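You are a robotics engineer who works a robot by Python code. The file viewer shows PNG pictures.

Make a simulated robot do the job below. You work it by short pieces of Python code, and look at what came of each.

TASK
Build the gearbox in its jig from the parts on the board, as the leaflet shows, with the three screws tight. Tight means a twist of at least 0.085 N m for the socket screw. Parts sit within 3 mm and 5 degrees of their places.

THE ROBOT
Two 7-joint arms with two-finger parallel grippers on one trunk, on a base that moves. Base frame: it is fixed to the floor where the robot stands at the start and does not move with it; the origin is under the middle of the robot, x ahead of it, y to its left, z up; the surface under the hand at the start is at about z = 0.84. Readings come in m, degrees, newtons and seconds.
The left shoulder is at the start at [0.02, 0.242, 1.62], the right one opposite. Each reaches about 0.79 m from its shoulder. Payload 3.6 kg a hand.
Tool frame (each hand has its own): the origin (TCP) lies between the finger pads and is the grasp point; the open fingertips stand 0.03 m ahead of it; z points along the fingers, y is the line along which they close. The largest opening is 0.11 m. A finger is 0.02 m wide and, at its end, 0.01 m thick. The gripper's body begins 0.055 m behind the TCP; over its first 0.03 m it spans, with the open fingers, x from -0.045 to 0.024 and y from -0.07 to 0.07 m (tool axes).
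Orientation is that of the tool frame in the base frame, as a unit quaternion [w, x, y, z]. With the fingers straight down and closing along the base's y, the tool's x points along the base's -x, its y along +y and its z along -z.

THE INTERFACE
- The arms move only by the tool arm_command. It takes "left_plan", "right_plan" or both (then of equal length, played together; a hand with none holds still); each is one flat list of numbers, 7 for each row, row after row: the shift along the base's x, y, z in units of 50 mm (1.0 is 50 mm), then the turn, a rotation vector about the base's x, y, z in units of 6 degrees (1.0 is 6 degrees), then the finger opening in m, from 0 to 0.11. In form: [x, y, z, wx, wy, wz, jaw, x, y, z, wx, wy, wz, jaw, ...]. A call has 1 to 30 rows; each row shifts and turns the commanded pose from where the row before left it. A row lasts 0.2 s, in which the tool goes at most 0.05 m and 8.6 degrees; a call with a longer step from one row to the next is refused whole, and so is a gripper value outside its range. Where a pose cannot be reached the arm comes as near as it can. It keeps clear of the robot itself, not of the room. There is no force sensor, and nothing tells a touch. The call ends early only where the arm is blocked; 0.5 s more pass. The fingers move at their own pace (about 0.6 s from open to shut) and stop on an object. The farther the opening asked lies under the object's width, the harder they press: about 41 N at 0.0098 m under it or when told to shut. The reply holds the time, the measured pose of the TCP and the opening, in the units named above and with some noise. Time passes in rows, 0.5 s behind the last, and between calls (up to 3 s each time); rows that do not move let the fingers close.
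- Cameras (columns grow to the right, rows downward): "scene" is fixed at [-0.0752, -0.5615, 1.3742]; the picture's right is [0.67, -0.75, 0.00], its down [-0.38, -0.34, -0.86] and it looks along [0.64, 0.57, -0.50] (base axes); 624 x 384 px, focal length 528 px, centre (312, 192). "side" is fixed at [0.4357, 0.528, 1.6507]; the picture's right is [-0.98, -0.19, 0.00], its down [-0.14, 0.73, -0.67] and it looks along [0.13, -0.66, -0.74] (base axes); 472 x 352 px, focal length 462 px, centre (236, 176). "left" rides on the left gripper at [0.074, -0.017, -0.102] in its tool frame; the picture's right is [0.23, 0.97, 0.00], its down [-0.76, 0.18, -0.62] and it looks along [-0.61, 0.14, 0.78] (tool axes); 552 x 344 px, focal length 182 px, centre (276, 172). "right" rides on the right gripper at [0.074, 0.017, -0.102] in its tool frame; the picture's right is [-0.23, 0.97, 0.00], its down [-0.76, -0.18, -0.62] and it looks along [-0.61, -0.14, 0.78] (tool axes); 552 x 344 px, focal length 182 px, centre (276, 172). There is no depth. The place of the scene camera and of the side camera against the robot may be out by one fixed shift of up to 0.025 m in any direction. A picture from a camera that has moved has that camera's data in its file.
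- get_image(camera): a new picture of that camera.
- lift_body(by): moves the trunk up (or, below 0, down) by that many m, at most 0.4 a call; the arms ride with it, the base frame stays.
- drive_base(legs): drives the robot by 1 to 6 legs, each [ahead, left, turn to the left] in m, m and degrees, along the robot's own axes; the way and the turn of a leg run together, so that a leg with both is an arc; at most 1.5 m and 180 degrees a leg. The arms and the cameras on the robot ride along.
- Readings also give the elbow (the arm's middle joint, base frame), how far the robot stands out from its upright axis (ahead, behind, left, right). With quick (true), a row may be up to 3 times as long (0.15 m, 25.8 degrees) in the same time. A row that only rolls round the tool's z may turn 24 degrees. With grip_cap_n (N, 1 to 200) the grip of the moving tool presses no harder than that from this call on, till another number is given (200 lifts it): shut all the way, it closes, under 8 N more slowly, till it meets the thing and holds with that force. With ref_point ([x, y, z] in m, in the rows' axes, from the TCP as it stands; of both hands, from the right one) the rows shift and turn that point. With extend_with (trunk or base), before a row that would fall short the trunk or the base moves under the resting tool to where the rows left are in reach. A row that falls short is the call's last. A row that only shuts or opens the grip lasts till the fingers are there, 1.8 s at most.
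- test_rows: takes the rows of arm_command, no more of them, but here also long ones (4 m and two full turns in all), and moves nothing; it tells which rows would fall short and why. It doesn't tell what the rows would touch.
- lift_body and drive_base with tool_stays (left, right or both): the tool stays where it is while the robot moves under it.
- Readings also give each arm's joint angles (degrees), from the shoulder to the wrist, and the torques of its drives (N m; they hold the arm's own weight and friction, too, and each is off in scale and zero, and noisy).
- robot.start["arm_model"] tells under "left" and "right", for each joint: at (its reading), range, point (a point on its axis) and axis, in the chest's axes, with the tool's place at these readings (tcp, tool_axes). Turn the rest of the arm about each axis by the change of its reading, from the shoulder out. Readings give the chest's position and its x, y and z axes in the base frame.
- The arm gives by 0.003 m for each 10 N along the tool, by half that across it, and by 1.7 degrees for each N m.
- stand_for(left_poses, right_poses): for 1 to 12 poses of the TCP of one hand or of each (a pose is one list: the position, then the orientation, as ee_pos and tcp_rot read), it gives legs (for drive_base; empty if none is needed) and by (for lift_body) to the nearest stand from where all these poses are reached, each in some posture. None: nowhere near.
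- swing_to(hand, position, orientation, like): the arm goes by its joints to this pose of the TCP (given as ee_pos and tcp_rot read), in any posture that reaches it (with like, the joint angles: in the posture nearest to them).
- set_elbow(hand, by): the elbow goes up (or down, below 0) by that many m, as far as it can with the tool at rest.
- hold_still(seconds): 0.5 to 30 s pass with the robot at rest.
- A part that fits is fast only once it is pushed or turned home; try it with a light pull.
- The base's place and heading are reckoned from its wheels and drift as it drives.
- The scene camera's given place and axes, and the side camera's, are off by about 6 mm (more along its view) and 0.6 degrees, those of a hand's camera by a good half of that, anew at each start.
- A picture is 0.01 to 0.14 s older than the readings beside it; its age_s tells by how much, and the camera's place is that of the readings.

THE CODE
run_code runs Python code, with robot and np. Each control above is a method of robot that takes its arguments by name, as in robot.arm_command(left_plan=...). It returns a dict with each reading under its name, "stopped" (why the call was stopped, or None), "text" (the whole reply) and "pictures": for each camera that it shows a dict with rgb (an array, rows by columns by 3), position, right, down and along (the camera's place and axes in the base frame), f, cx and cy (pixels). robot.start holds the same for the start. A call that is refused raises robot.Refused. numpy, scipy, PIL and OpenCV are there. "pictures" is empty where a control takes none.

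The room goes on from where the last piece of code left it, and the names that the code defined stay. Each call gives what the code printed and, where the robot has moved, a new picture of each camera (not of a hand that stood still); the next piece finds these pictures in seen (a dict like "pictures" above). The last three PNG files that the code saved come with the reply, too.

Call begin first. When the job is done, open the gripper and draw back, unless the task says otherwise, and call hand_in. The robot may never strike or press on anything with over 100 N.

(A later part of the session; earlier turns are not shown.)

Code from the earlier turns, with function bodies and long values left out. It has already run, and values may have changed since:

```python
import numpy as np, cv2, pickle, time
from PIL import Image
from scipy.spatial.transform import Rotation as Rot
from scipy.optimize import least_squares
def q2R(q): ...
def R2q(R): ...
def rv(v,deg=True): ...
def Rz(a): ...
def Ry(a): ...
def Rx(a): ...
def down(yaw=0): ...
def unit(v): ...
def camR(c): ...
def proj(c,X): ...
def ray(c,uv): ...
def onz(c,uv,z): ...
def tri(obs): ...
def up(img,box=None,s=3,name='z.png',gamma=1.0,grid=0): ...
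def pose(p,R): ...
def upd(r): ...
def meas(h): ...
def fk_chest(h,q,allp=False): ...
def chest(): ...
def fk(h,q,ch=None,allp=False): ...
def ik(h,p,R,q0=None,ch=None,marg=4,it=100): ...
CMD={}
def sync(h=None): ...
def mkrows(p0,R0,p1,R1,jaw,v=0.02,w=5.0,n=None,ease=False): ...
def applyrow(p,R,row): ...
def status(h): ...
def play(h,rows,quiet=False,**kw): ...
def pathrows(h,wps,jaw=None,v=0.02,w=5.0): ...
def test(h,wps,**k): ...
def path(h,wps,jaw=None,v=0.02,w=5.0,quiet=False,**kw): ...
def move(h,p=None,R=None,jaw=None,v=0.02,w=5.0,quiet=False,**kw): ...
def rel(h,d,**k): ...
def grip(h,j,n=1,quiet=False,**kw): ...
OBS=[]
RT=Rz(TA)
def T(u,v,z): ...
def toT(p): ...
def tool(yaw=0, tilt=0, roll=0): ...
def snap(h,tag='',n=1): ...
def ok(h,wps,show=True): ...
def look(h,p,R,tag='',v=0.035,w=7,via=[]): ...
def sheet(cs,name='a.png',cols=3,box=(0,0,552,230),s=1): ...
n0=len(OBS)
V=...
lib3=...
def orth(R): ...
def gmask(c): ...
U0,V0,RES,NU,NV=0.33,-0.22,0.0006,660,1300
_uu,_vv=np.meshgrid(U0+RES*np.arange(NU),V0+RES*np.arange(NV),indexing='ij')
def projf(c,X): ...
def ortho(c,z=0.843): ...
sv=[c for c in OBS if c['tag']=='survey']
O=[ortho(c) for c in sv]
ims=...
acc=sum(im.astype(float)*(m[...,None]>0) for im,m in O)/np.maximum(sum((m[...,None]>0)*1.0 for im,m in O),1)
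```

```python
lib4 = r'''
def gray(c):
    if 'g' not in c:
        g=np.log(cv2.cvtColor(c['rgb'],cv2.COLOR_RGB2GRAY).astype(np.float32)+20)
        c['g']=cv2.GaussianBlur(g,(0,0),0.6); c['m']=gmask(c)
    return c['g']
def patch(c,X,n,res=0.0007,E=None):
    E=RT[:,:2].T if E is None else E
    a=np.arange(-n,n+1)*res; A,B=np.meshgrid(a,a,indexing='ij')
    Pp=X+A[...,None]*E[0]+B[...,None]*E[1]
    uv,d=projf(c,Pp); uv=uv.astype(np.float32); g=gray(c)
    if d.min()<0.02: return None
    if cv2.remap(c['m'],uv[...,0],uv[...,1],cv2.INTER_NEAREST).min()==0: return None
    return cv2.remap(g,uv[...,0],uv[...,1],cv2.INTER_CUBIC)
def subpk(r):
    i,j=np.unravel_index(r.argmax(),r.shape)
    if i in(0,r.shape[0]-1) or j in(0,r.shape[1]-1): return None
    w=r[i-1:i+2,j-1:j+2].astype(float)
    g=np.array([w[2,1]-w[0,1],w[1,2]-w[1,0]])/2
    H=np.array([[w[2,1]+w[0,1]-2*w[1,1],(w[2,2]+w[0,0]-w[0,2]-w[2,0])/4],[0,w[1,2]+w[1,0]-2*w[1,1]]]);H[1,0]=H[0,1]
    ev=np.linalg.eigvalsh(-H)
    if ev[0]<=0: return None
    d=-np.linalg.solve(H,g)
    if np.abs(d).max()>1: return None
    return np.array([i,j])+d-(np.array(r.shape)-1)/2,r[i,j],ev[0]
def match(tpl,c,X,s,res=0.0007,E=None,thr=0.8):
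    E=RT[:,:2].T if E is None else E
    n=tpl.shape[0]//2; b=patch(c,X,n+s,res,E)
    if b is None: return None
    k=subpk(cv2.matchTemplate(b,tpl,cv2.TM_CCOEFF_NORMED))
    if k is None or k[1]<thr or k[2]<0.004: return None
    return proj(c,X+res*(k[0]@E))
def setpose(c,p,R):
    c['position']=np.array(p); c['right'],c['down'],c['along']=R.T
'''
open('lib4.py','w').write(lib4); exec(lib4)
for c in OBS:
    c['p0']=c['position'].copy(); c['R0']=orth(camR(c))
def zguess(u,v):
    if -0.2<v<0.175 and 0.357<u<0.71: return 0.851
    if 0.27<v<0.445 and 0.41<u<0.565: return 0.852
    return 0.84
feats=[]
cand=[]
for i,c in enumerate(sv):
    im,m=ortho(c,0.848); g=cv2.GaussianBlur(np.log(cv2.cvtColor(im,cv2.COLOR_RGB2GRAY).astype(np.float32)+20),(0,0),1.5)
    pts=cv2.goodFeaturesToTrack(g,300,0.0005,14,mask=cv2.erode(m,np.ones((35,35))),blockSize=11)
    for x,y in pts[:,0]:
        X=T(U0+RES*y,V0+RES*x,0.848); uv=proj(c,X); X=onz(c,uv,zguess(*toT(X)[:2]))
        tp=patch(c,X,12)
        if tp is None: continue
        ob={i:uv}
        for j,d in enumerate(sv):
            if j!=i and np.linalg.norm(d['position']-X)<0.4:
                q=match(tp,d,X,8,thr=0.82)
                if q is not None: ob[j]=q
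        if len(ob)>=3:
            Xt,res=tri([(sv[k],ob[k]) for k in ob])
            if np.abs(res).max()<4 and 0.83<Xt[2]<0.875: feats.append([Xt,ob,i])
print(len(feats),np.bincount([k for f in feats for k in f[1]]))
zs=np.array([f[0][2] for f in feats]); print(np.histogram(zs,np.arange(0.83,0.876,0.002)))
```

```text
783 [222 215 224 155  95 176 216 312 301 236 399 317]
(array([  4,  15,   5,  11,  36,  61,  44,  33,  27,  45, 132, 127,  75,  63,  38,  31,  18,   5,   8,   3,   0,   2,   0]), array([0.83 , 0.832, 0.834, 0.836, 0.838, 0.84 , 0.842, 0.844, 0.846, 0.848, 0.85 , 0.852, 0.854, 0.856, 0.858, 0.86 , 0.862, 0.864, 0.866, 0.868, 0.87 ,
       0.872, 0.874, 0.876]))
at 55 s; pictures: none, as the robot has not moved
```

```python
lib5 = r'''
import scipy.sparse as sp, scipy.sparse.linalg as spl
def skew(v): return np.array([[0,-v[2],v[1]],[v[2],0,-v[0]],[-v[1],v[0],0]])
def bundle(views,feats,HE,sp_=0.001,sr_=np.radians(0.15),spx=0.25,iters=12,fixhe=()):
    # pose_i = reported_i * HE(cam) * small delta ; HE[cam]=(t in cam frame, rotvec)
    cams=sorted(set(c['cam'] for c in views)); nv=len(views); nf=len(feats)
    x=np.r_[np.zeros(6*nv),np.concatenate([HE[k] for k in cams]),np.concatenate([f[0] for f in feats])]
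    oi=np.array([k for f in feats for k in f[1]]); of=np.array([j for j,f in enumerate(feats) for k in f[1]]); ouv=np.array([f[1][k] for f in feats for k in f[1]])
    ci=np.array([cams.index(c['cam']) for c in views]); F=np.array([c['f'] for c in views])[oi]; C0=np.array([[c['cx'],c['cy']] for c in views])[oi]
    P0=np.array([c['p0'] for c in views]); R0=np.array([c['R0'] for c in views]); nh=6*len(cams)
    def poses(x):
        d=x[:6*nv].reshape(nv,6)+x[6*nv:6*nv+nh].reshape(-1,6)[ci]
        return P0+np.einsum('nij,nj->ni',R0,d[:,:3]),R0@Rot.from_rotvec(d[:,3:]).as_matrix()
    sig=np.array([[sp_]*3+[sr_]*3 if c['cam'] in('left','right') else [1e-5]*6 for c in views]).ravel()
    hs=np.concatenate([[1e-6]*6 if k in fixhe else ([0.004]*3+[0.008]*3 if k in('left','right') else [0.03]*3+[0.015]*3) for k in cams])
    h0=np.concatenate([HE[k] if k in fixhe else np.zeros(6) for k in cams])
    for it in range(iters):
        Pp,Rr=poses(x); X=x[6*nv+nh:].reshape(nf,3)
        d=np.einsum('nji,nj->ni',Rr[oi],X[of]-Pp[oi]); uv=C0+F[:,None]*d[:,:2]/d[:,2:]
        e=(uv-ouv); en=np.linalg.norm(e,axis=1); w=1/np.sqrt(1+(en/(2.0 if it<3 else 1.5*spx))**2)/spx
        Jp=np.zeros((len(oi),2,3)); Jp[:,0,0]=Jp[:,1,1]=F/d[:,2]; Jp[:,:,2]=-F[:,None]*d[:,:2]/d[:,2:]**2
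        Sk=np.zeros((len(oi),3,3)); Sk[:,0,1]=-d[:,2];Sk[:,0,2]=d[:,1];Sk[:,1,0]=d[:,2];Sk[:,1,2]=-d[:,0];Sk[:,2,0]=-d[:,1];Sk[:,2,1]=d[:,0]
        Jc=np.concatenate([-Jp,Jp@Sk],2); JX=Jp@Rr[oi].transpose(0,2,1)
        V=np.concatenate([Jc,Jc,JX],2)*w[:,None,None]
        col=np.concatenate([6*oi[:,None]+np.arange(6),6*nv+6*ci[oi][:,None]+np.arange(6),6*nv+nh+3*of[:,None]+np.arange(3)],1)
        J=sp.csr_matrix((V.ravel(),(np.repeat(np.arange(2*len(oi)),15),np.repeat(col[:,None],2,1).ravel())),shape=(2*len(oi),len(x)))
        pr=np.r_[1/sig**2,1/hs**2,np.full(3*nf,1e-2)]
        g=J.T@(e*w[:,None]).ravel()+np.r_[x[:6*nv]/sig**2,(x[6*nv:6*nv+nh]-h0)/hs**2,np.zeros(3*nf)]
        H=(J.T@J+sp.diags(pr)).tocsc(); lu=spl.splu(H); x=x-lu.solve(g)
    Pp,Rr=poses(x)
    for i,c in enumerate(views): setpose(c,Pp[i],Rr[i]); c['delta']=x[6*i:6*i+6]
    for j,f in enumerate(feats): f[0]=x[6*nv+nh+3*j:6*nv+nh+3*j+3]
    for i,k in enumerate(cams):
        HE[k]=x[6*nv+6*i:6*nv+6*i+6]
        sd=np.sqrt([lu.solve(np.eye(1,len(x),6*nv+6*i+a)[0])[6*nv+6*i+a] for a in range(6)])
        print(k,'HE mm',(HE[k][:3]*1000).round(2),'deg',np.degrees(HE[k][3:]).round(3),'sd',(sd[:3]*1000).round(2),np.degrees(sd[3:]).round(3))
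    print('median px',np.median(en),'n',len(en))
    return en,oi,of
def rematch(views,feats,s=3,thr=0.85,maxres=0.8,minobs=3):
    out=[]
    for X,ob,i in feats:
        c=views[i]; uv=ob[i]; X=onz(c,uv,X[2]); tp=patch(c,X,11)
        if tp is None: continue
        o={i:uv}
        for j,d in enumerate(views):
            if j!=i and np.linalg.norm(d['position']-X)<0.42:
                q=match(tp,d,X,s,thr=thr)
                if q is not None: o[j]=q
        while len(o)>=minobs:
            Xt,res=tri([(views[k],o[k]) for k in o]); rn=np.linalg.norm(res,axis=1)
            if rn.max()<maxres: out.append([Xt,o,i]); break
            k=list(o)[rn.argmax()]
            if k==i: break
            del o[k]
    return out
'''
open('lib5.py','w').write(lib5); exec(lib5)
HE={k:np.zeros(6) for k in['left','right','scene','side']}
en,oi,of=bundle(sv,feats,HE)
feats2=rematch(sv,feats); print(len(feats2))
en,oi,of=bundle(sv,feats2,HE)
zs=np.array([f[0][2] for f in feats2]); print(np.histogram(zs,np.arange(0.83,0.876,0.001))[0])
for c in sv:
    Rc=camR(c); p,R=c['cmd']; pm=np.array(c['st']['right_ee_pos']); Rm=q2R(c['st']['right_tcp_rot'])
    pf,Rf=fk('right',c['st']['right_joint angles'],(np.array(c['st']['chest position']),np.array(c['st']['chest axes']).T))
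    f=lambda p,R:(np.round(R.T@(c['position']-p)*1000,1),Rot.from_matrix(R.T@Rc).as_rotvec(degrees=True).round(2))
    print((c['delta'][:3]*1000).round(1),np.degrees(c['delta'][3:]).round(2),'cmd',*f(p+[0,0.002,0],R),'meas',*f(pm,Rm),'fk',*f(pf,Rf))
```

```text
right HE mm [-0.74  3.21  6.39] deg [0.06  0.211 0.298] sd [0.51 1.56 1.82] [0.086 0.111 0.113]
median px 0.1111283887159993 n 2868
706
right HE mm [-0.78  3.28  6.43] deg [0.041 0.267 0.221] sd [0.46 1.53 1.79] [0.07  0.101 0.108]
median px 0.10912598260955807 n 3461
[  0   0   0   0   0   0   0   0   0   0   0   0   0  29  29   0   0   0   0   1   1   8 212  95  33  19  21 100  41  17  16  16   9   5  13   8   5  11  12
   3   0   0   0   0   0   0]
[-0.4  0.4  0. ] [ 0.08 -0.04  0.07] cmd [ 66.6  16.2 -99.9] [-27.73 -34.47  98.85] meas [ 66.1  14.8 -99.9] [-27.6  -34.19  98.79] fk [  65.8   16.3 -100.9] [-27.55 -34.14  98.93]
[-0.4 -0.3 -1.1] [ 0.05 -0.07  0.03] cmd [ 66.4  15.5 -98.2] [-27.82 -34.3   98.93] meas [ 67.5  15.4 -99.4] [-27.73 -34.25  98.95] fk [  66.6   16.1 -101.6] [-27.67 -34.2   98.87]
[-0.1 -0.   0.5] [-0.06  0.1  -0.03] cmd [ 67.7  14.6 -98.9] [-27.97 -34.58  98.88] meas [ 67.7  14.3 -98.9] [-27.76 -34.38  98.72] fk [  66.3   15.  -101.1] [-27.86 -34.11  98.88]
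[-0.3  0.4 -0.2] [0.11 0.03 0.03] cmd [  68.5   13.9 -100.2] [-27.86 -34.58  98.77] meas [  68.5   13.8 -100.2] [-27.67 -34.2   98.8 ] fk [  67.4   13.1 -101.7] [-27.72 -34.1   98.84]
[ 0.1  1.5 -0.3] [-0.03 -0.02  0.01] cmd [ 68.3  15.7 -99.7] [-27.86 -34.75  98.79] meas [ 67.7  14.3 -99.7] [-27.77 -34.22  98.88] fk [  66.6   13.8 -101. ] [-27.75 -34.24  98.74]
[-0.  -1.5  0.4] [-0.01 -0.   -0.  ] cmd [ 68.4  14.2 -99.3] [-27.92 -34.64  98.81] meas [  68.4   14.3 -100.1] [-27.8  -34.37  98.68] fk [  66.7   15.1 -101.1] [-27.62 -34.29  98.82]
[ 0.3  0.3 -0.5] [ 0.03 -0.   -0.04] cmd [  67.4   15.  -100.2] [-27.73 -34.52  98.82] meas [ 67.2  15.2 -99.8] [-27.75 -34.23  98.9 ] fk [  66.7   16.5 -101.1] [-27.69 -34.3   98.88]
[-0.1 -0.3  0.2] [-0.02  0.13 -0.01] cmd [  68.9   15.5 -100.4] [-27.75 -34.46  98.83] meas [ 68.5  15.6 -99.9] [-27.76 -34.18  98.91] fk [  67.    16.3 -101.1] [-27.65 -34.27  98.86]
[0.2 0.3 0.9] [-0.06  0.05  0.03] cmd [  68.9   16.1 -100.7] [-27.69 -34.8   98.87] meas [  68.3   16.1 -100.5] [-27.78 -34.24  98.87] fk [  68.2   17.  -100.7] [-27.65 -34.28  98.85]
[ 0.5 -0.2  0.4] [-0.07  0.07 -0.01] cmd [  65.8   15.  -100.6] [-27.76 -34.65  98.85] meas [  67.    15.8 -100.9] [-27.73 -34.22  98.88] fk [  67.5   15.1 -100.5] [-27.66 -34.31  98.85]
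[ 0.2 -0.3 -0.1] [-0.03 -0.18  0.  ] cmd [  67.9   17.5 -100.3] [-27.72 -34.69  98.95] meas [ 66.8  15.8 -99. ] [-27.59 -34.29  98.87] fk [  67.4   16.5 -100.8] [-27.66 -34.39  98.89]
[-0.1 -0.1  0.1] [ 0.01 -0.04 -0.05] cmd [  68.2   17.1 -100.6] [-27.43 -34.71  98.85] meas [ 67.   15.6 -99.9] [-27.65 -34.33  98.86] fk [  68.7   16.7 -100.7] [-27.59 -34.29  98.81]
at 55 s; pictures: none, as the robot has not moved
```

```python
def draw(c,curves,box=None,s=4,name='a.png',gamma=1.0,grid=0,col=None):
    if box is None: box=(0,0,c['rgb'].shape[1],c['rgb'].shape[0])
    box=[int(round(x)) for x in box]; box=[max(box[0],0),max(box[1],0),min(box[2],c['rgb'].shape[1]),min(box[3],c['rgb'].shape[0])]
    b=np.ascontiguousarray(up(c,box,s,None,gamma,grid)); cols=[(255,0,0),(0,255,0),(0,160,255),(255,0,255),(255,255,0),(0,255,255)]
    for k,X in enumerate(curves):
        X=np.atleast_2d(X); uv=(proj(c,X)-np.array(box[:2]))*s-0.5; cc=cols[k%6] if col is None else col
        for q in uv:
            if np.abs(q).max()<1e4: cv2.circle(b,(int(q[0]*16),int(q[1]*16)),16 if len(uv)>12 else 32,cc,-1,cv2.LINE_AA,4)
    if name: Image.fromarray(b).save(name)
    return b
def circ(cen,r,ax=(0,0,1),n=36):
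    ax=unit(ax); e1=unit(np.cross(ax,[0.3,0.9,0.1])); e2=np.cross(ax,e1); a=np.linspace(0,2*np.pi,n,endpoint=False)
    return np.array(cen)+r*(np.cos(a)[:,None]*e1+np.sin(a)[:,None]*e2)
def seg(a,b,n=15): return np.linspace(a,b,n)
def toolcam(c,t,r):
    d=dict(c); setpose(d,np.array(t),rv(r)); return d
w=0.0549
F=np.vstack([seg([sx*0.01,sy*w,0.03],[sx*0.01,sy*w,-0.04],15) for sx in(-1,1) for sy in(-1,1)]+[seg([0.01,sy*w,0.03],[0.01,sy*(w+0.01),0.03],4) for sy in (-1,1)])
a=draw(toolcam(sv[3],[0.0675,0.015,-0.0999],[-27.72,-34.26,98.85]),[F],(110,95,490,240),4,None,0.6,20)
b=draw(toolcam(sv[3],[0.074,0.017,-0.102],[-27.44,-34.5,98.74]),[F],(110,95,490,240),4,None,0.6,20)
Image.fromarray(np.vstack([a,b])).save('a.png')
```

```text
at 55 s; pictures: a.png
```

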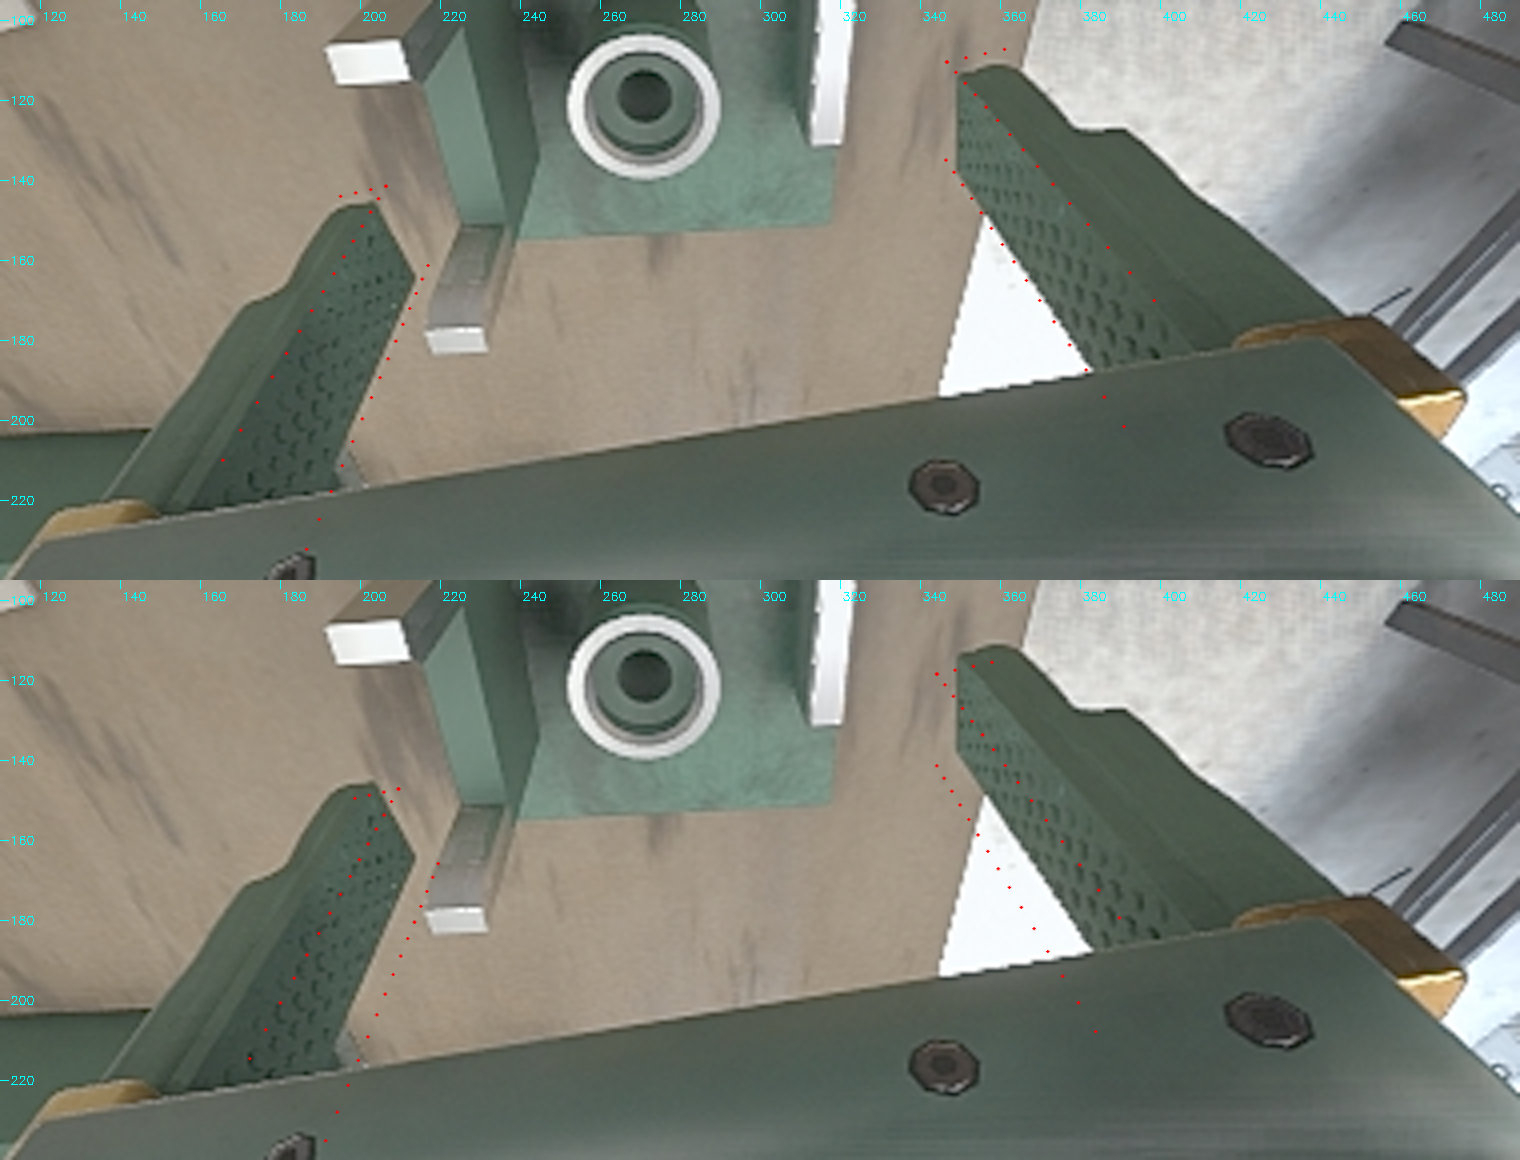

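```python
tips=np.array([[0.01,-w,0.03],[-0.01,-w,0.03],[0.01,w,0.03],[-0.01,w,0.03]]); px=np.array([(203.8,145.6),(213.9,164.3),(349.4,113.3),(349.4,137.8)])
s=least_squares(lambda t:(proj(toolcam(sv[3],t,[-27.72,-34.26,98.85]),tips)-px).ravel(),[0.0675,0.015,-0.1]); print(s.x,s.fun)
n0=len(OBS)
V=[(0.56,-0.02,1.04,0,-25),(0.60,0.02,1.05,-50,-25),(0.60,0.10,1.02,-90,-20),(0.60,0.12,0.97,-90,15),(0.55,0.10,0.95,-60,25),(0.5,0.0,0.95,0,25),(0.52,0.2,1.05,0,-25),(0.48,0.25,1.03,90,25),(0.5,0.33,1.03,90,-25),(0.50,0.30,1.04,150,0)]
for u,v,z,ya,ti in V:
    q,e=ik('right',T(u,v,z),tool(ya,ti)); print(q.round(0),round(e,4))
```

```text
[ 0.0667  0.0151 -0.0933] [-0.3849 -0.6993  0.6899  0.8735  0.1253 -0.4321 -0.3825  0.3713]
[  62.   46.  -73.   40.  126. -119.   52.] 0.0
[  63.   44.  -69.   31.  133. -108.   86.] 0.0001
[ 55.  50. -70.  62. 114. -75. 133.] 0.0
[ 58.  30. -77.  48.  87. -93. 159.] 0.0001
[ 49.  40. -78.  75.  69. -95. 152.] 0.0001
[ 30.  69. -72.  98.  45. -51.  88.] 0.0001
[  64.   33.  -76.   59.  128. -117.   84.] 0.0001
[ 46.  48. -67.  96.  92. -69. -11.] 0.0
[  64.    6.  -82.   52.  100. -125.   21.] 0.0
[  58.   28.  -73.   80.   94. -104.  -48.] 0.0
at 55 s; pictures: none, as the robot has not moved
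```

```python
X,res=tri([(sv[3],(201.5,111)),(sv[0],(298.8,168.5)),(sv[2],(244,192))]); print(toT(X),res)
n0=len(OBS)
V=[(0.56,-0.02,1.04,0,-25),(0.60,0.02,1.05,-50,-25),(0.60,0.10,1.02,-90,-20),(0.60,0.14,0.98,-90,15),(0.54,0.11,0.97,-60,25),(0.49,0.0,0.95,0,25),(0.50,0.15,1.06,0,-25),(0.46,0.23,1.04,90,25),(0.5,0.33,1.07,90,-25),(0.47,0.30,1.06,150,0)]
for u,v,z,ya,ti in V: look('right',T(u,v,z),tool(ya,ti),'survey')
sheet(OBS[n0:])
```

```text
[0.5431 0.3166 0.9742] [array([1.6, 0.7]), array([ 1.1, -0.2]), array([-2.1, -0. ])]
right t 56.5 p [ 0.5195 -0.2072  1.0411] err mm [-0.3  2.2  1.1] deg [-0.12 -0.24 -0.14] w 0.1098 q [61.1, 46.5, -71.6, 41.4, 125.2, -118.8, 53.1]
right t 59.1 p [ 0.57   -0.184   1.0513] err mm [-1.   1.4  1.3] deg [-0.43  0.39  0.03] w 0.1098 q [62.5, 43.6, -67.2, 31.3, 131.8, -107.8, 87.0]
right t 61.6 p [ 0.5959 -0.1084  1.0208] err mm [-2.3  1.8  0.8] deg [-0.1   0.25 -0.17] w 0.1098 q [58.9, 51.2, -76.9, 62.1, 117.3, -71.7, 132.7]
right t 63.7 p [ 0.6108 -0.0705  0.9812] err mm [-1.   2.1  1.2] deg [-0.21  0.28 -0.08] w 0.1098 q [66.2, 28.7, -93.3, 47.8, 97.9, -89.1, 161.8]
right t 65.9 p [ 0.5431 -0.0794  0.9707] err mm [-2.1  1.   0.7] deg [ 0.06  0.21 -0.18] w 0.1098 q [65.9, 41.7, -103.4, 80.4, 79.2, -88.4, 160.3]
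right t 68.9 p [ 0.4588 -0.1658  0.9494] err mm [-1.9  1.  -0.6] deg [-0.2  -0.3  -0.18] w 0.1098 q [61.5, 69.5, -113.3, 99.8, 36.9, -44.7, 105.7]
right t 71.8 p [ 0.5199 -0.0283  1.061 ] err mm [-1.3  0.8  1. ] deg [-0.38 -0.3  -0.2 ] w 0.1098 q [84.0, 42.8, -114.0, 73.2, 140.4, -93.1, 71.8]
right t 76.0 p [0.5102 0.0606 1.0423] err mm [-0.6  0.9  2.3] deg [ 0.05 -0.02 -0.38] w 0.1098 q [68.0, 55.7, -97.7, 103.3, 93.7, -51.1, -9.6]
right t 78.8 p [0.5824 0.1418 1.0724] err mm [-0.1  1.7  2.4] deg [ 0.11 -0.52 -0.02] w 0.1098 q [83.8, 6.4, -114.2, 59.0, 123.6, -107.5, 18.9]
right t 81.9 p [0.5434 0.125  1.061 ] err mm [-0.6  2.9  1. ] deg [ 0.1   0.21 -0.15] w 0.1098 q [76.5, 31.4, -99.6, 89.9, 102.4, -86.7, -43.1]
at 82 s; pictures: scene, right, side, a.png
```

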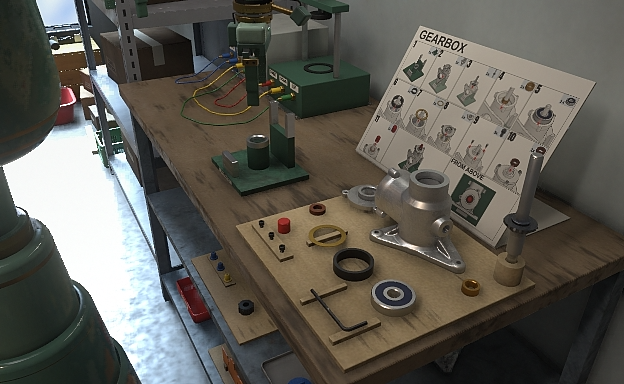

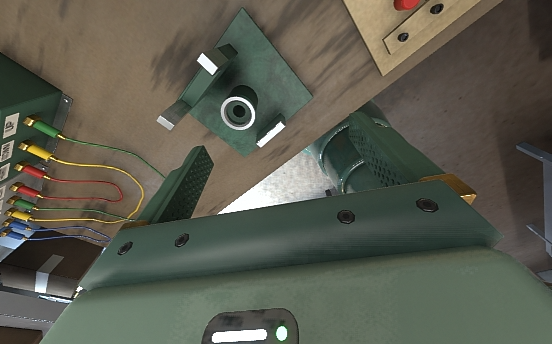

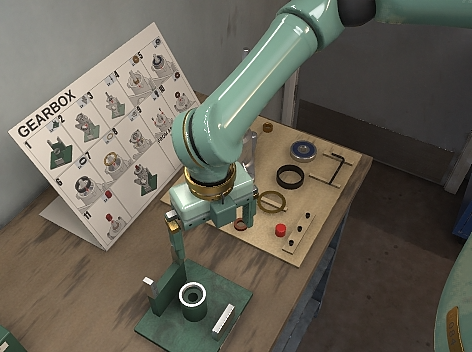

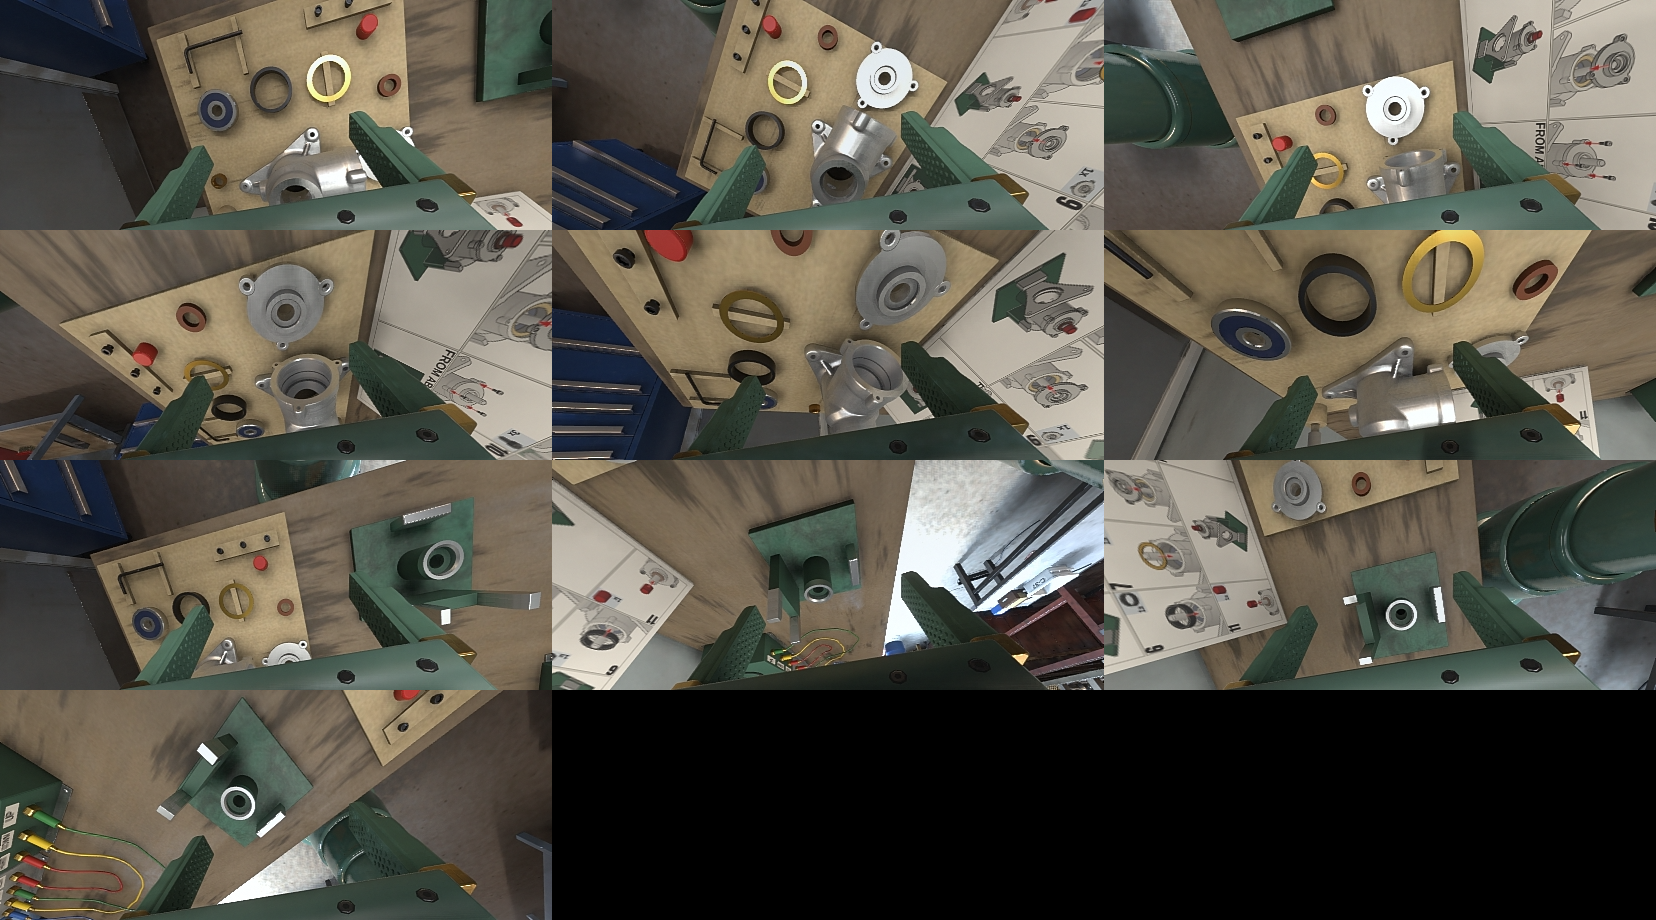

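```python
move('right',T(0.44,-0.03,1.15),tool(30,0),v=0.04,w=7)
print(toT(CMD['left'][0]))
n0=len(OBS)
V=[(0.42,0.40,1.08,0,0),(0.42,0.36,1.04,0,10),(0.44,0.42,1.04,-50,0),(0.45,0.42,1.05,-90,0),(0.44,0.42,1.02,-90,25),(0.44,0.26,1.04,-60,20),(0.42,0.2,1.0,-20,25),(0.40,0.25,1.04,30,0),(0.40,0.33,1.0,0,30),(0.40,0.42,1.07,-40,-20),(0.40,0.36,1.07,60,-10)]
for u,v,z,ya,ti in V: look('left',T(u,v,z),tool(ya,ti),'survey')
sheet(OBS[n0:])
```

```text
right t 86.0 p [ 0.4034 -0.1762  1.1524] err mm [-0.1  1.8  2.4] deg [-0.33 -0.14 -0.  ] w 0.1098 q [86.5, 91.1, -100.0, 117.8, 110.1, -91.8, 44.9]
[0.3168 0.6185 1.1589]
left t 88.8 p [0.53   0.2356 1.081 ] err mm [-1.1  2.4  1. ] deg [0.13 0.09 0.09] w 0.1097 q [69.6, 1.4, -86.7, 71.5, 101.4, -103.8, 82.9]
left t 90.4 p [0.5174 0.1999 1.0415] err mm [-0.1  4.4  1.5] deg [ 0.02 -0.02 -0.21] w 0.1097 q [64.3, -1.2, -90.1, 74.1, 83.1, -92.9, 85.7]
left t 93.1 p [0.5572 0.2493 1.0404] err mm [0.5 4.1 0.4] deg [-0.16 -0.03 -0.06] w 0.1097 q [65.8, -0.5, -85.4, 60.6, 95.5, -97.9, 21.6]
left t 95.9 p [0.5661 0.2436 1.0508] err mm [0.  1.8 0.8] deg [ 0.25  0.04 -0.21] w 0.1097 q [66.2, -2.0, -82.9, 58.1, 95.7, -100.5, -19.2]
left t 97.9 p [0.5572 0.2473 1.0222] err mm [0.5 2.1 2.2] deg [ 0.25 -0.28  0.02] w 0.1097 q [56.4, 6.0, -71.1, 58.9, 100.6, -85.7, -40.9]
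left t 100.1 p [0.4995 0.0972 1.0408] err mm [-2.7  2.5  0.8] deg [ 0.14  0.02 -0.22] w 0.1097 q [58.2, -12.2, -81.7, 59.5, 80.3, -78.5, 11.8]
left t 102.7 p [0.4634 0.0487 1.002 ] err mm [0.4 3.6 2. ] deg [-0.1  -0.29 -0.1 ] w 0.1097 q [55.6, -22.2, -97.6, 55.0, 58.6, -70.4, 69.6]
left t 105.5 p [0.4615 0.1003 1.0407] err mm [0.3 1.4 0.7] deg [-0.12  0.1  -0.23] w 0.1097 q [61.9, -23.4, -88.2, 48.9, 91.5, -99.4, 114.1]
left t 108.2 p [0.4898 0.1775 1.0005] err mm [1.4 3.4 0.5] deg [ 0.02  0.09 -0.14] w 0.1097 q [61.5, -0.7, -104.3, 83.8, 53.0, -80.6, 105.1]
left t 111.5 p [0.5198 0.261  1.072 ] err mm [0.7 2.2 2. ] deg [-0.1   0.   -0.04] w 0.1097 q [75.3, -8.2, -99.2, 54.5, 122.0, -117.1, 44.2]
left t 115.6 p [0.4979 0.2043 1.0715] err mm [-0.8  1.9  1.5] deg [-0.16  0.09  0.09] w 0.1097 q [80.4, -1.7, -106.0, 70.0, 117.8, -80.3, 133.4]
at 116 s; pictures: scene, right, left, side, a.png
```

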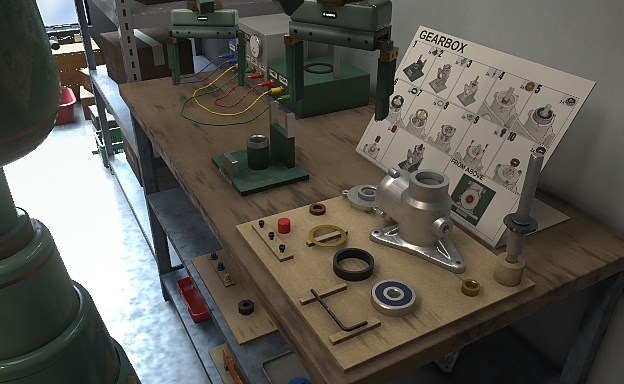

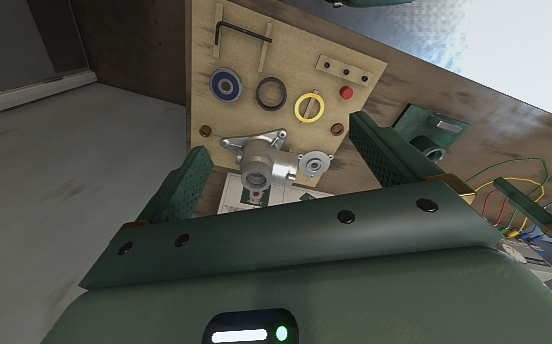

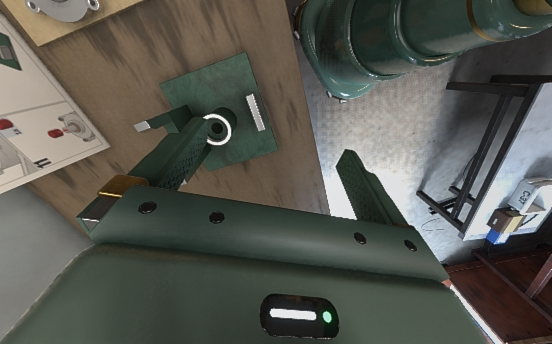

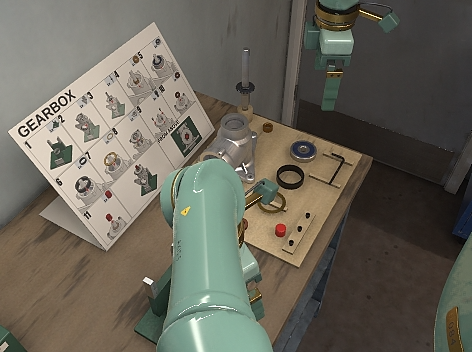

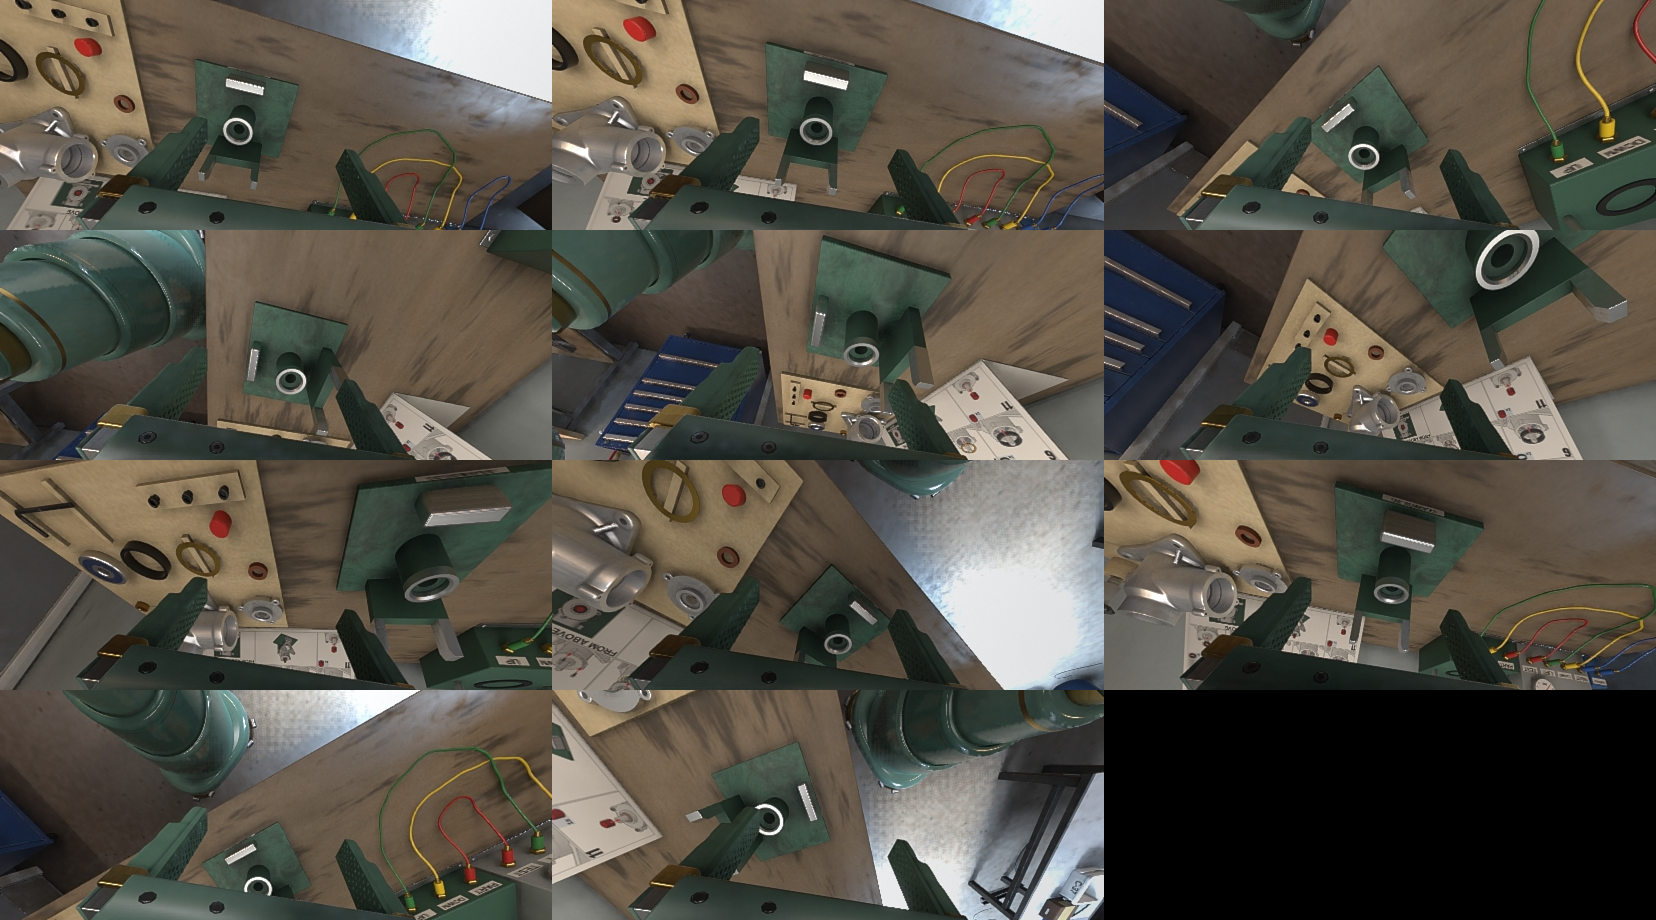

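```python
lib6 = r'''
def applyHE(c):
    if 'p0' not in c: c['p0']=c['position'].copy(); c['R0']=orth(camR(c))
    d=HE[c['cam']]; setpose(c,c['p0']+c['R0']@d[:3],c['R0']@rv(d[3:],False)); return c
EH=RT[:,:2].T
EL=np.array([T(0.5,0,0.866),T(0,1,0)])
def onplane(c,uv,X,E):
    n=np.cross(E[0],E[1]); d=ray(c,uv); return c['position']+d*((X-c['position'])@n)/(d@n)
def rematch(views,feats,s=3,thr=0.85,maxres=0.8,minobs=3,maxd=0.42):
    out=[]
    for f in feats:
        X,ob,i=f[:3]; E=f[3] if len(f)>3 else EH
        c=views[i]; uv=ob[i]; X=onplane(c,uv,X,E); tp=patch(c,X,11,E=E)
        if tp is None: continue
        o={i:uv}
        for j,d in enumerate(views):
            if j!=i and np.linalg.norm(d['position']-X)<maxd:
                q=match(tp,d,X,s,thr=thr,E=E)
                if q is not None: o[j]=q
        while len(o)>=minobs:
            Xt,res=tri([(views[k],o[k]) for k in o]); rn=np.linalg.norm(res,axis=1)
            if rn.max()<maxres:
                if np.linalg.norm(Xt-X)<0.02: out.append([Xt,o,i,E])
                break
            k=list(o)[rn.argmax()]
            if k==i: break
            del o[k]
    return out
def zguess(u,v):
    if -0.2<v<0.175 and 0.357<u<0.71: return 0.85
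    if 0.27<v<0.445 and 0.41<u<0.565: return 0.852
    return 0.84
def seeds(views,idx,LP):
    out=[]
    for i in idx:
        c=views[i]; g=gray(c)
        pts=cv2.goodFeaturesToTrack(cv2.GaussianBlur(g,(0,0),1.0),500,0.0003,7,mask=cv2.erode(c['m'],np.ones((15,15))),blockSize=7)
        for x,y in pts[:,0]:
            uv=np.array([x+.5,y+.5])
            if ray(c,uv)[2]<-0.05:
                X=onz(c,uv,0.845); u,v,_=toT(X)
            else: u,v=9,0
            XL=onplane(c,uv,LP,EL); ul,vl,zl=toT(XL)
            if -0.07<vl<0.32 and 0.85<zl<1.09 and (XL-c['position'])@ray(c,uv)>0:
                if np.linalg.norm(XL-c['position'])<0.3: out.append([XL,{i:uv},i,EL])
            elif 0.345<u<0.72 and -0.19<v<0.7:
                X=onz(c,uv,zguess(u,v))
                if np.linalg.norm(X-c['position'])<0.33: out.append([X,{i:uv},i,EH])
    return out
'''
open('lib6.py','w').write(lib6); exec(lib6)
VW=[c for c in OBS]
for c in VW:
    if 'delta' not in c: applyHE(c)
# leaflet plane from two views
print(toT(tri([(OBS[1],(552-(100+487/4),344-(130+415/4))),(OBS[0],(552-721/3,344-497/3))])[0]))
print(toT(tri([(OBS[3],(552-(100+527/4),344-(130+512/4))),(OBS[0],(552-1295/3,344-878/3))])[0]))
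print(toT(tri([(OBS[3],(552-(100+1142/4),344-(130+357/4))),(OBS[0],(552-1285/3,344-879/3))])[0]))
```

```text
[0.8502 0.247  1.0814]
[0.6569 0.2064 1.0043]
[0.7665 0.0852 0.9285]
at 116 s; pictures: none, as the robot has not moved
```

```python
LP=T(0.808,0.15,1.005)
t0=time.time()
sd=seeds(VW,range(len(VW)),LP); print(len(sd))
rng=np.random.default_rng(0); sub=[sd[i] for i in rng.permutation(len(sd))[:3000]]
F1=rematch(VW,sub,s=10,thr=0.82,maxres=3.5); print(len(F1),time.time()-t0)
print(np.bincount([k for f in F1 for k in f[1]]))
en,oi,of=bundle(VW,F1,HE); print(time.time()-t0)
```

```text
5869
1731 68.38538479804993
[240 133 118 168 524 414 500 274 575 503 645 416 377 478 422 383 513 541 538 381 382 343 604 263 499 325 317 438 205 220 205 376 529 434 370 145 358]
left HE mm [ 0.41 -0.03  0.69] deg [-0.242 -0.274 -0.327] sd [0.41 0.52 0.51] [0.056 0.061 0.06 ]
right HE mm [-0.74  1.95  7.58] deg [0.056 0.376 0.114] sd [0.24 0.38 0.4 ] [0.038 0.045 0.047]
median px 0.1317732471578872 n 14156
78.59875631332397
at 116 s; pictures: none, as the robot has not moved
```

```python
t0=time.time()
F2=rematch(VW,F1,s=3,thr=0.86,maxres=0.7); print(len(F2))
en,oi,of=bundle(VW,F2,HE,sp_=0.0008,sr_=np.radians(0.1)); print(time.time()-t0)
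print(np.bincount([k for f in F2 for k in f[1]]))
zs=np.array([f[0][2] for f in F2]); print(np.histogram(zs,np.arange(0.83,0.876,0.001))[0])
def ests(c):
    h=c['cam']; s=c['st']
    return dict(cmd=c['cmd'],meas=(np.array(s[h+'_ee_pos']),q2R(s[h+'_tcp_rot'])),fk=fk(h,s[h+'_joint angles'],(np.array(s['chest position']),np.array(s['chest axes']).T)))
for h in['right','left']:
    cs=[c for c in VW if c['cam']==h and c['tag']=='survey']
    print(h,'delta sd',np.std([c['delta'] for c in cs],0)*np.array([1e3]*3+[57.3]*3))
    for k in['cmd','meas','fk']:
        A=np.vstack([np.hstack([ests(c)[k][1],np.eye(3)]) for c in cs]); b=np.concatenate([c['position']-ests(c)[k][0] for c in cs])
        x=np.linalg.lstsq(A,b,rcond=None)[0]; x2=np.linalg.lstsq(A[:,:3],b,rcond=None)[0]
        rr=Rot.from_matrix([ests(c)[k][1].T@camR(c) for c in cs]); m=rr.mean()
        print(k,(x*1000).round(1),'res',(A@x-b).reshape(-1,3).std(0).round(5)*1000,(x2*1000).round(1),m.as_rotvec(degrees=True).round(2),(rr*m.inv()).as_rotvec(degrees=True).std(0).round(2))
```

```text
1510
left HE mm [ 0.41 -0.17  0.69] deg [-0.258 -0.271 -0.331] sd [0.33 0.42 0.41] [0.04  0.045 0.043]
right HE mm [-0.73  1.85  7.64] deg [0.045 0.38  0.112] sd [0.2  0.3  0.32] [0.027 0.032 0.034]
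median px 0.1136775319368615 n 12896
41.977940797805786
[236 126 114 177 463 379 464 233 500 449 576 377 365 450 383 351 491 515 483 350 386 299 541 261 467 312 296 377 189 188 176 313 441 391 308 137 332]
[  0   0   0   0   0   0   0   0   0   0   3  63 179   7   3   0   0   1   2   4 125 365  30  12  24 100 117  21  25  39  31   9   8  14   4   9   8   4   0
   0   1   1   2   1   2   1]
right delta sd [0.55   0.6027 0.6667 0.0524 0.0627 0.0443]
cmd [ 68.2  15.5 -95.6  -0.2   2.1   2.5] res [0.68 0.84 0.81] [ 68.6  16.5 -98. ] [-27.78 -34.56  98.75] [0.11 0.1  0.08]
meas [ 68.2  15.4 -95.8   0.5   0.    1.8] res [0.38 0.44 0.73] [ 68.   15.4 -97.6] [-27.74 -34.21  98.71] [0.08 0.06 0.06]
fk [ 67.9  15.2 -96.5   0.9   0.8   1.6] res [0.75 0.6  1.12] [ 67.6  15.7 -98. ] [-27.71 -34.2   98.71] [0.06 0.04 0.05]
left delta sd [0.7101 0.638  0.7265 0.0395 0.0428 0.0488]
cmd [  73.9  -17.3 -101.3   -0.     2.6    1.8] res [0.71 0.72 0.62] [  74.9  -16.  -103.4] [-32.42 -26.24  73.62] [0.08 0.16 0.1 ]
meas [  73.8  -17.7 -101.9    0.2   -0.    -0.1] res [0.39 0.68 0.49] [  73.7  -17.6 -101.9] [-32.49 -26.24  73.51] [0.1  0.08 0.04]
fk [  73.8  -16.5 -100.7    0.3   -0.9    0.6] res [0.37 1.1  0.59] [  73.2  -16.9 -101.1] [-32.43 -26.23  73.51] [0.06 0.08 0.05]
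at 116 s; pictures: none, as the robot has not moved
```

```python
cl=VW[-1]; cr=VW[7]
ims=[]
for c,bx in[(cl,(180,105,225,155)),(cl,(325,135,370,185)),(cr,(185,130,230,180)),(cr,(335,100,380,150))]:
    ims.append(up(c,bx,9,None,0.6,10))
cl=VW[26]; cr=VW[19]
ims2=[up(c,bx,9,None,0.6,10) for c,bx in[(cl,(180,105,225,155)),(cl,(325,135,370,185)),(cr,(185,130,230,180)),(cr,(335,100,380,150))]]
Image.fromarray(np.vstack([np.hstack(ims),np.hstack(ims2)])).save('a.png')
```

```text
at 116 s; pictures: a.png
```

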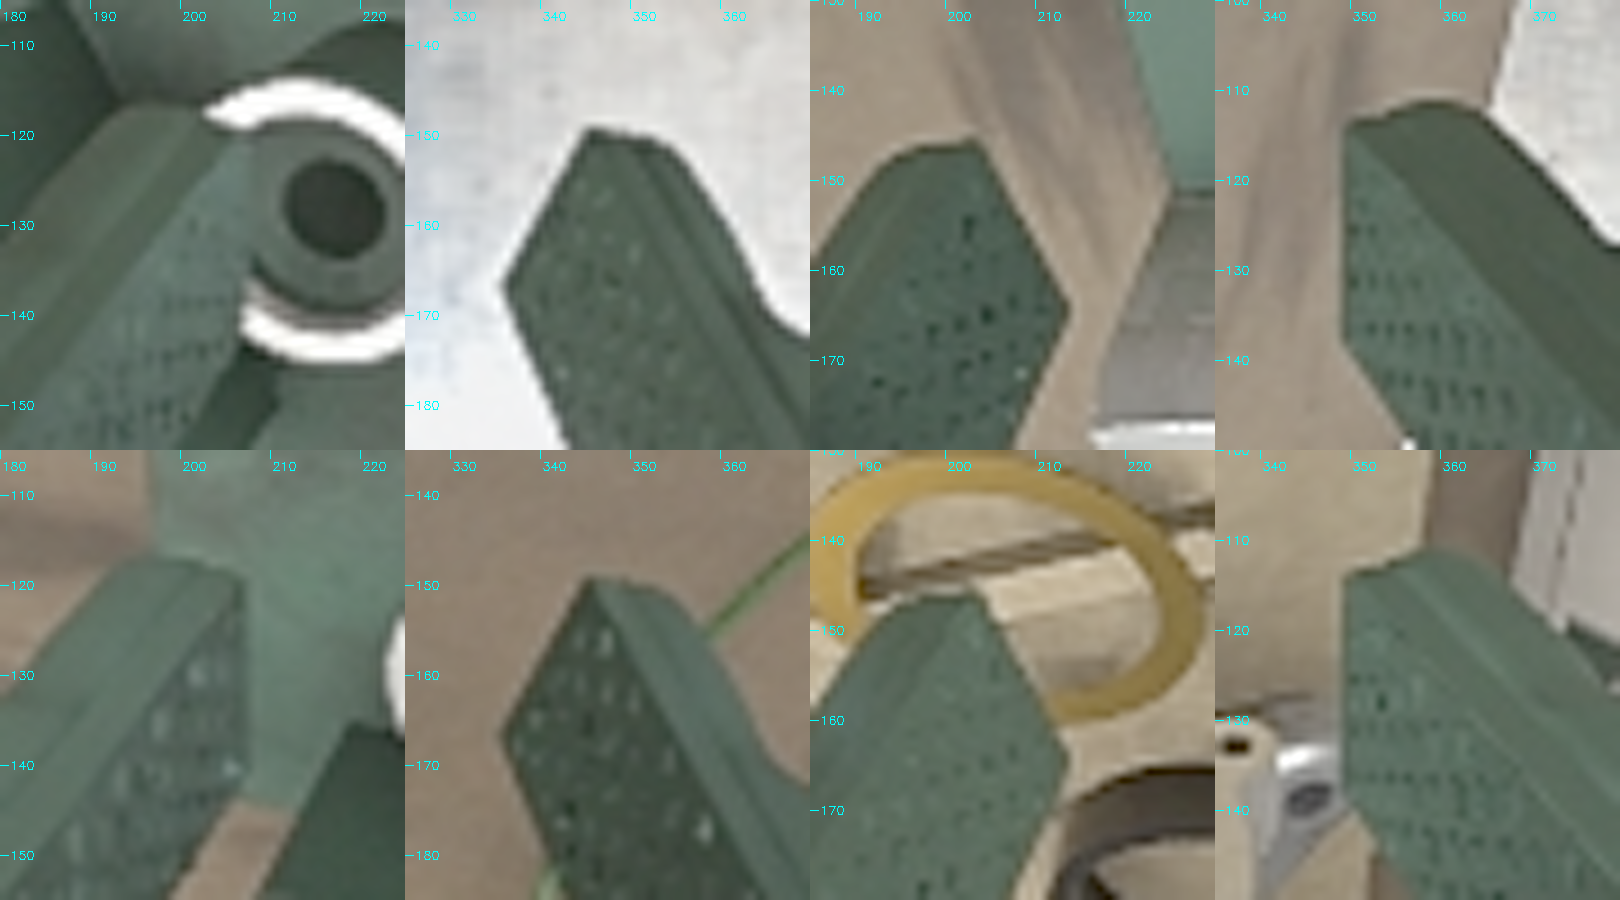

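```python
pxr=np.array([(203.4,145.2),(214,164.6),(349.1,113.3),(349.1,138.0)])
pxl=np.array([(207.3,119.7),(207.1,142.6),(344.8,149.0),(335.5,166.7)])
for nm,px,t,r in[('r',pxr,[0.0682,0.0154,-0.0958],[-27.74,-34.21,98.71]),('l',pxl,[0.0738,-0.0177,-0.1019],[-32.49,-26.24,73.51])]:
    def fn(x):
        tp=np.array([[x[3],-w,0],[-x[3],-w,0],[x[3],w,0],[-x[3],w,0]])+x[:3]
        return (proj(toolcam(VW[5],t,r),tp)-px).ravel()
    s=least_squares(fn,[0,0,0.03,0.01]); print(nm,s.x,s.fun.round(2))
```

```text
r [0.0016 0.0003 0.0275 0.0097] [-0.09 -0.14  0.08  0.09  0.27  0.15 -0.28 -0.11]
l [ 0.0004 -0.0005  0.0258  0.0095] [-0.03 -0.19  0.23 -0.76  0.22  0.35 -0.45  0.69]
at 116 s; pictures: none, as the robot has not moved
```

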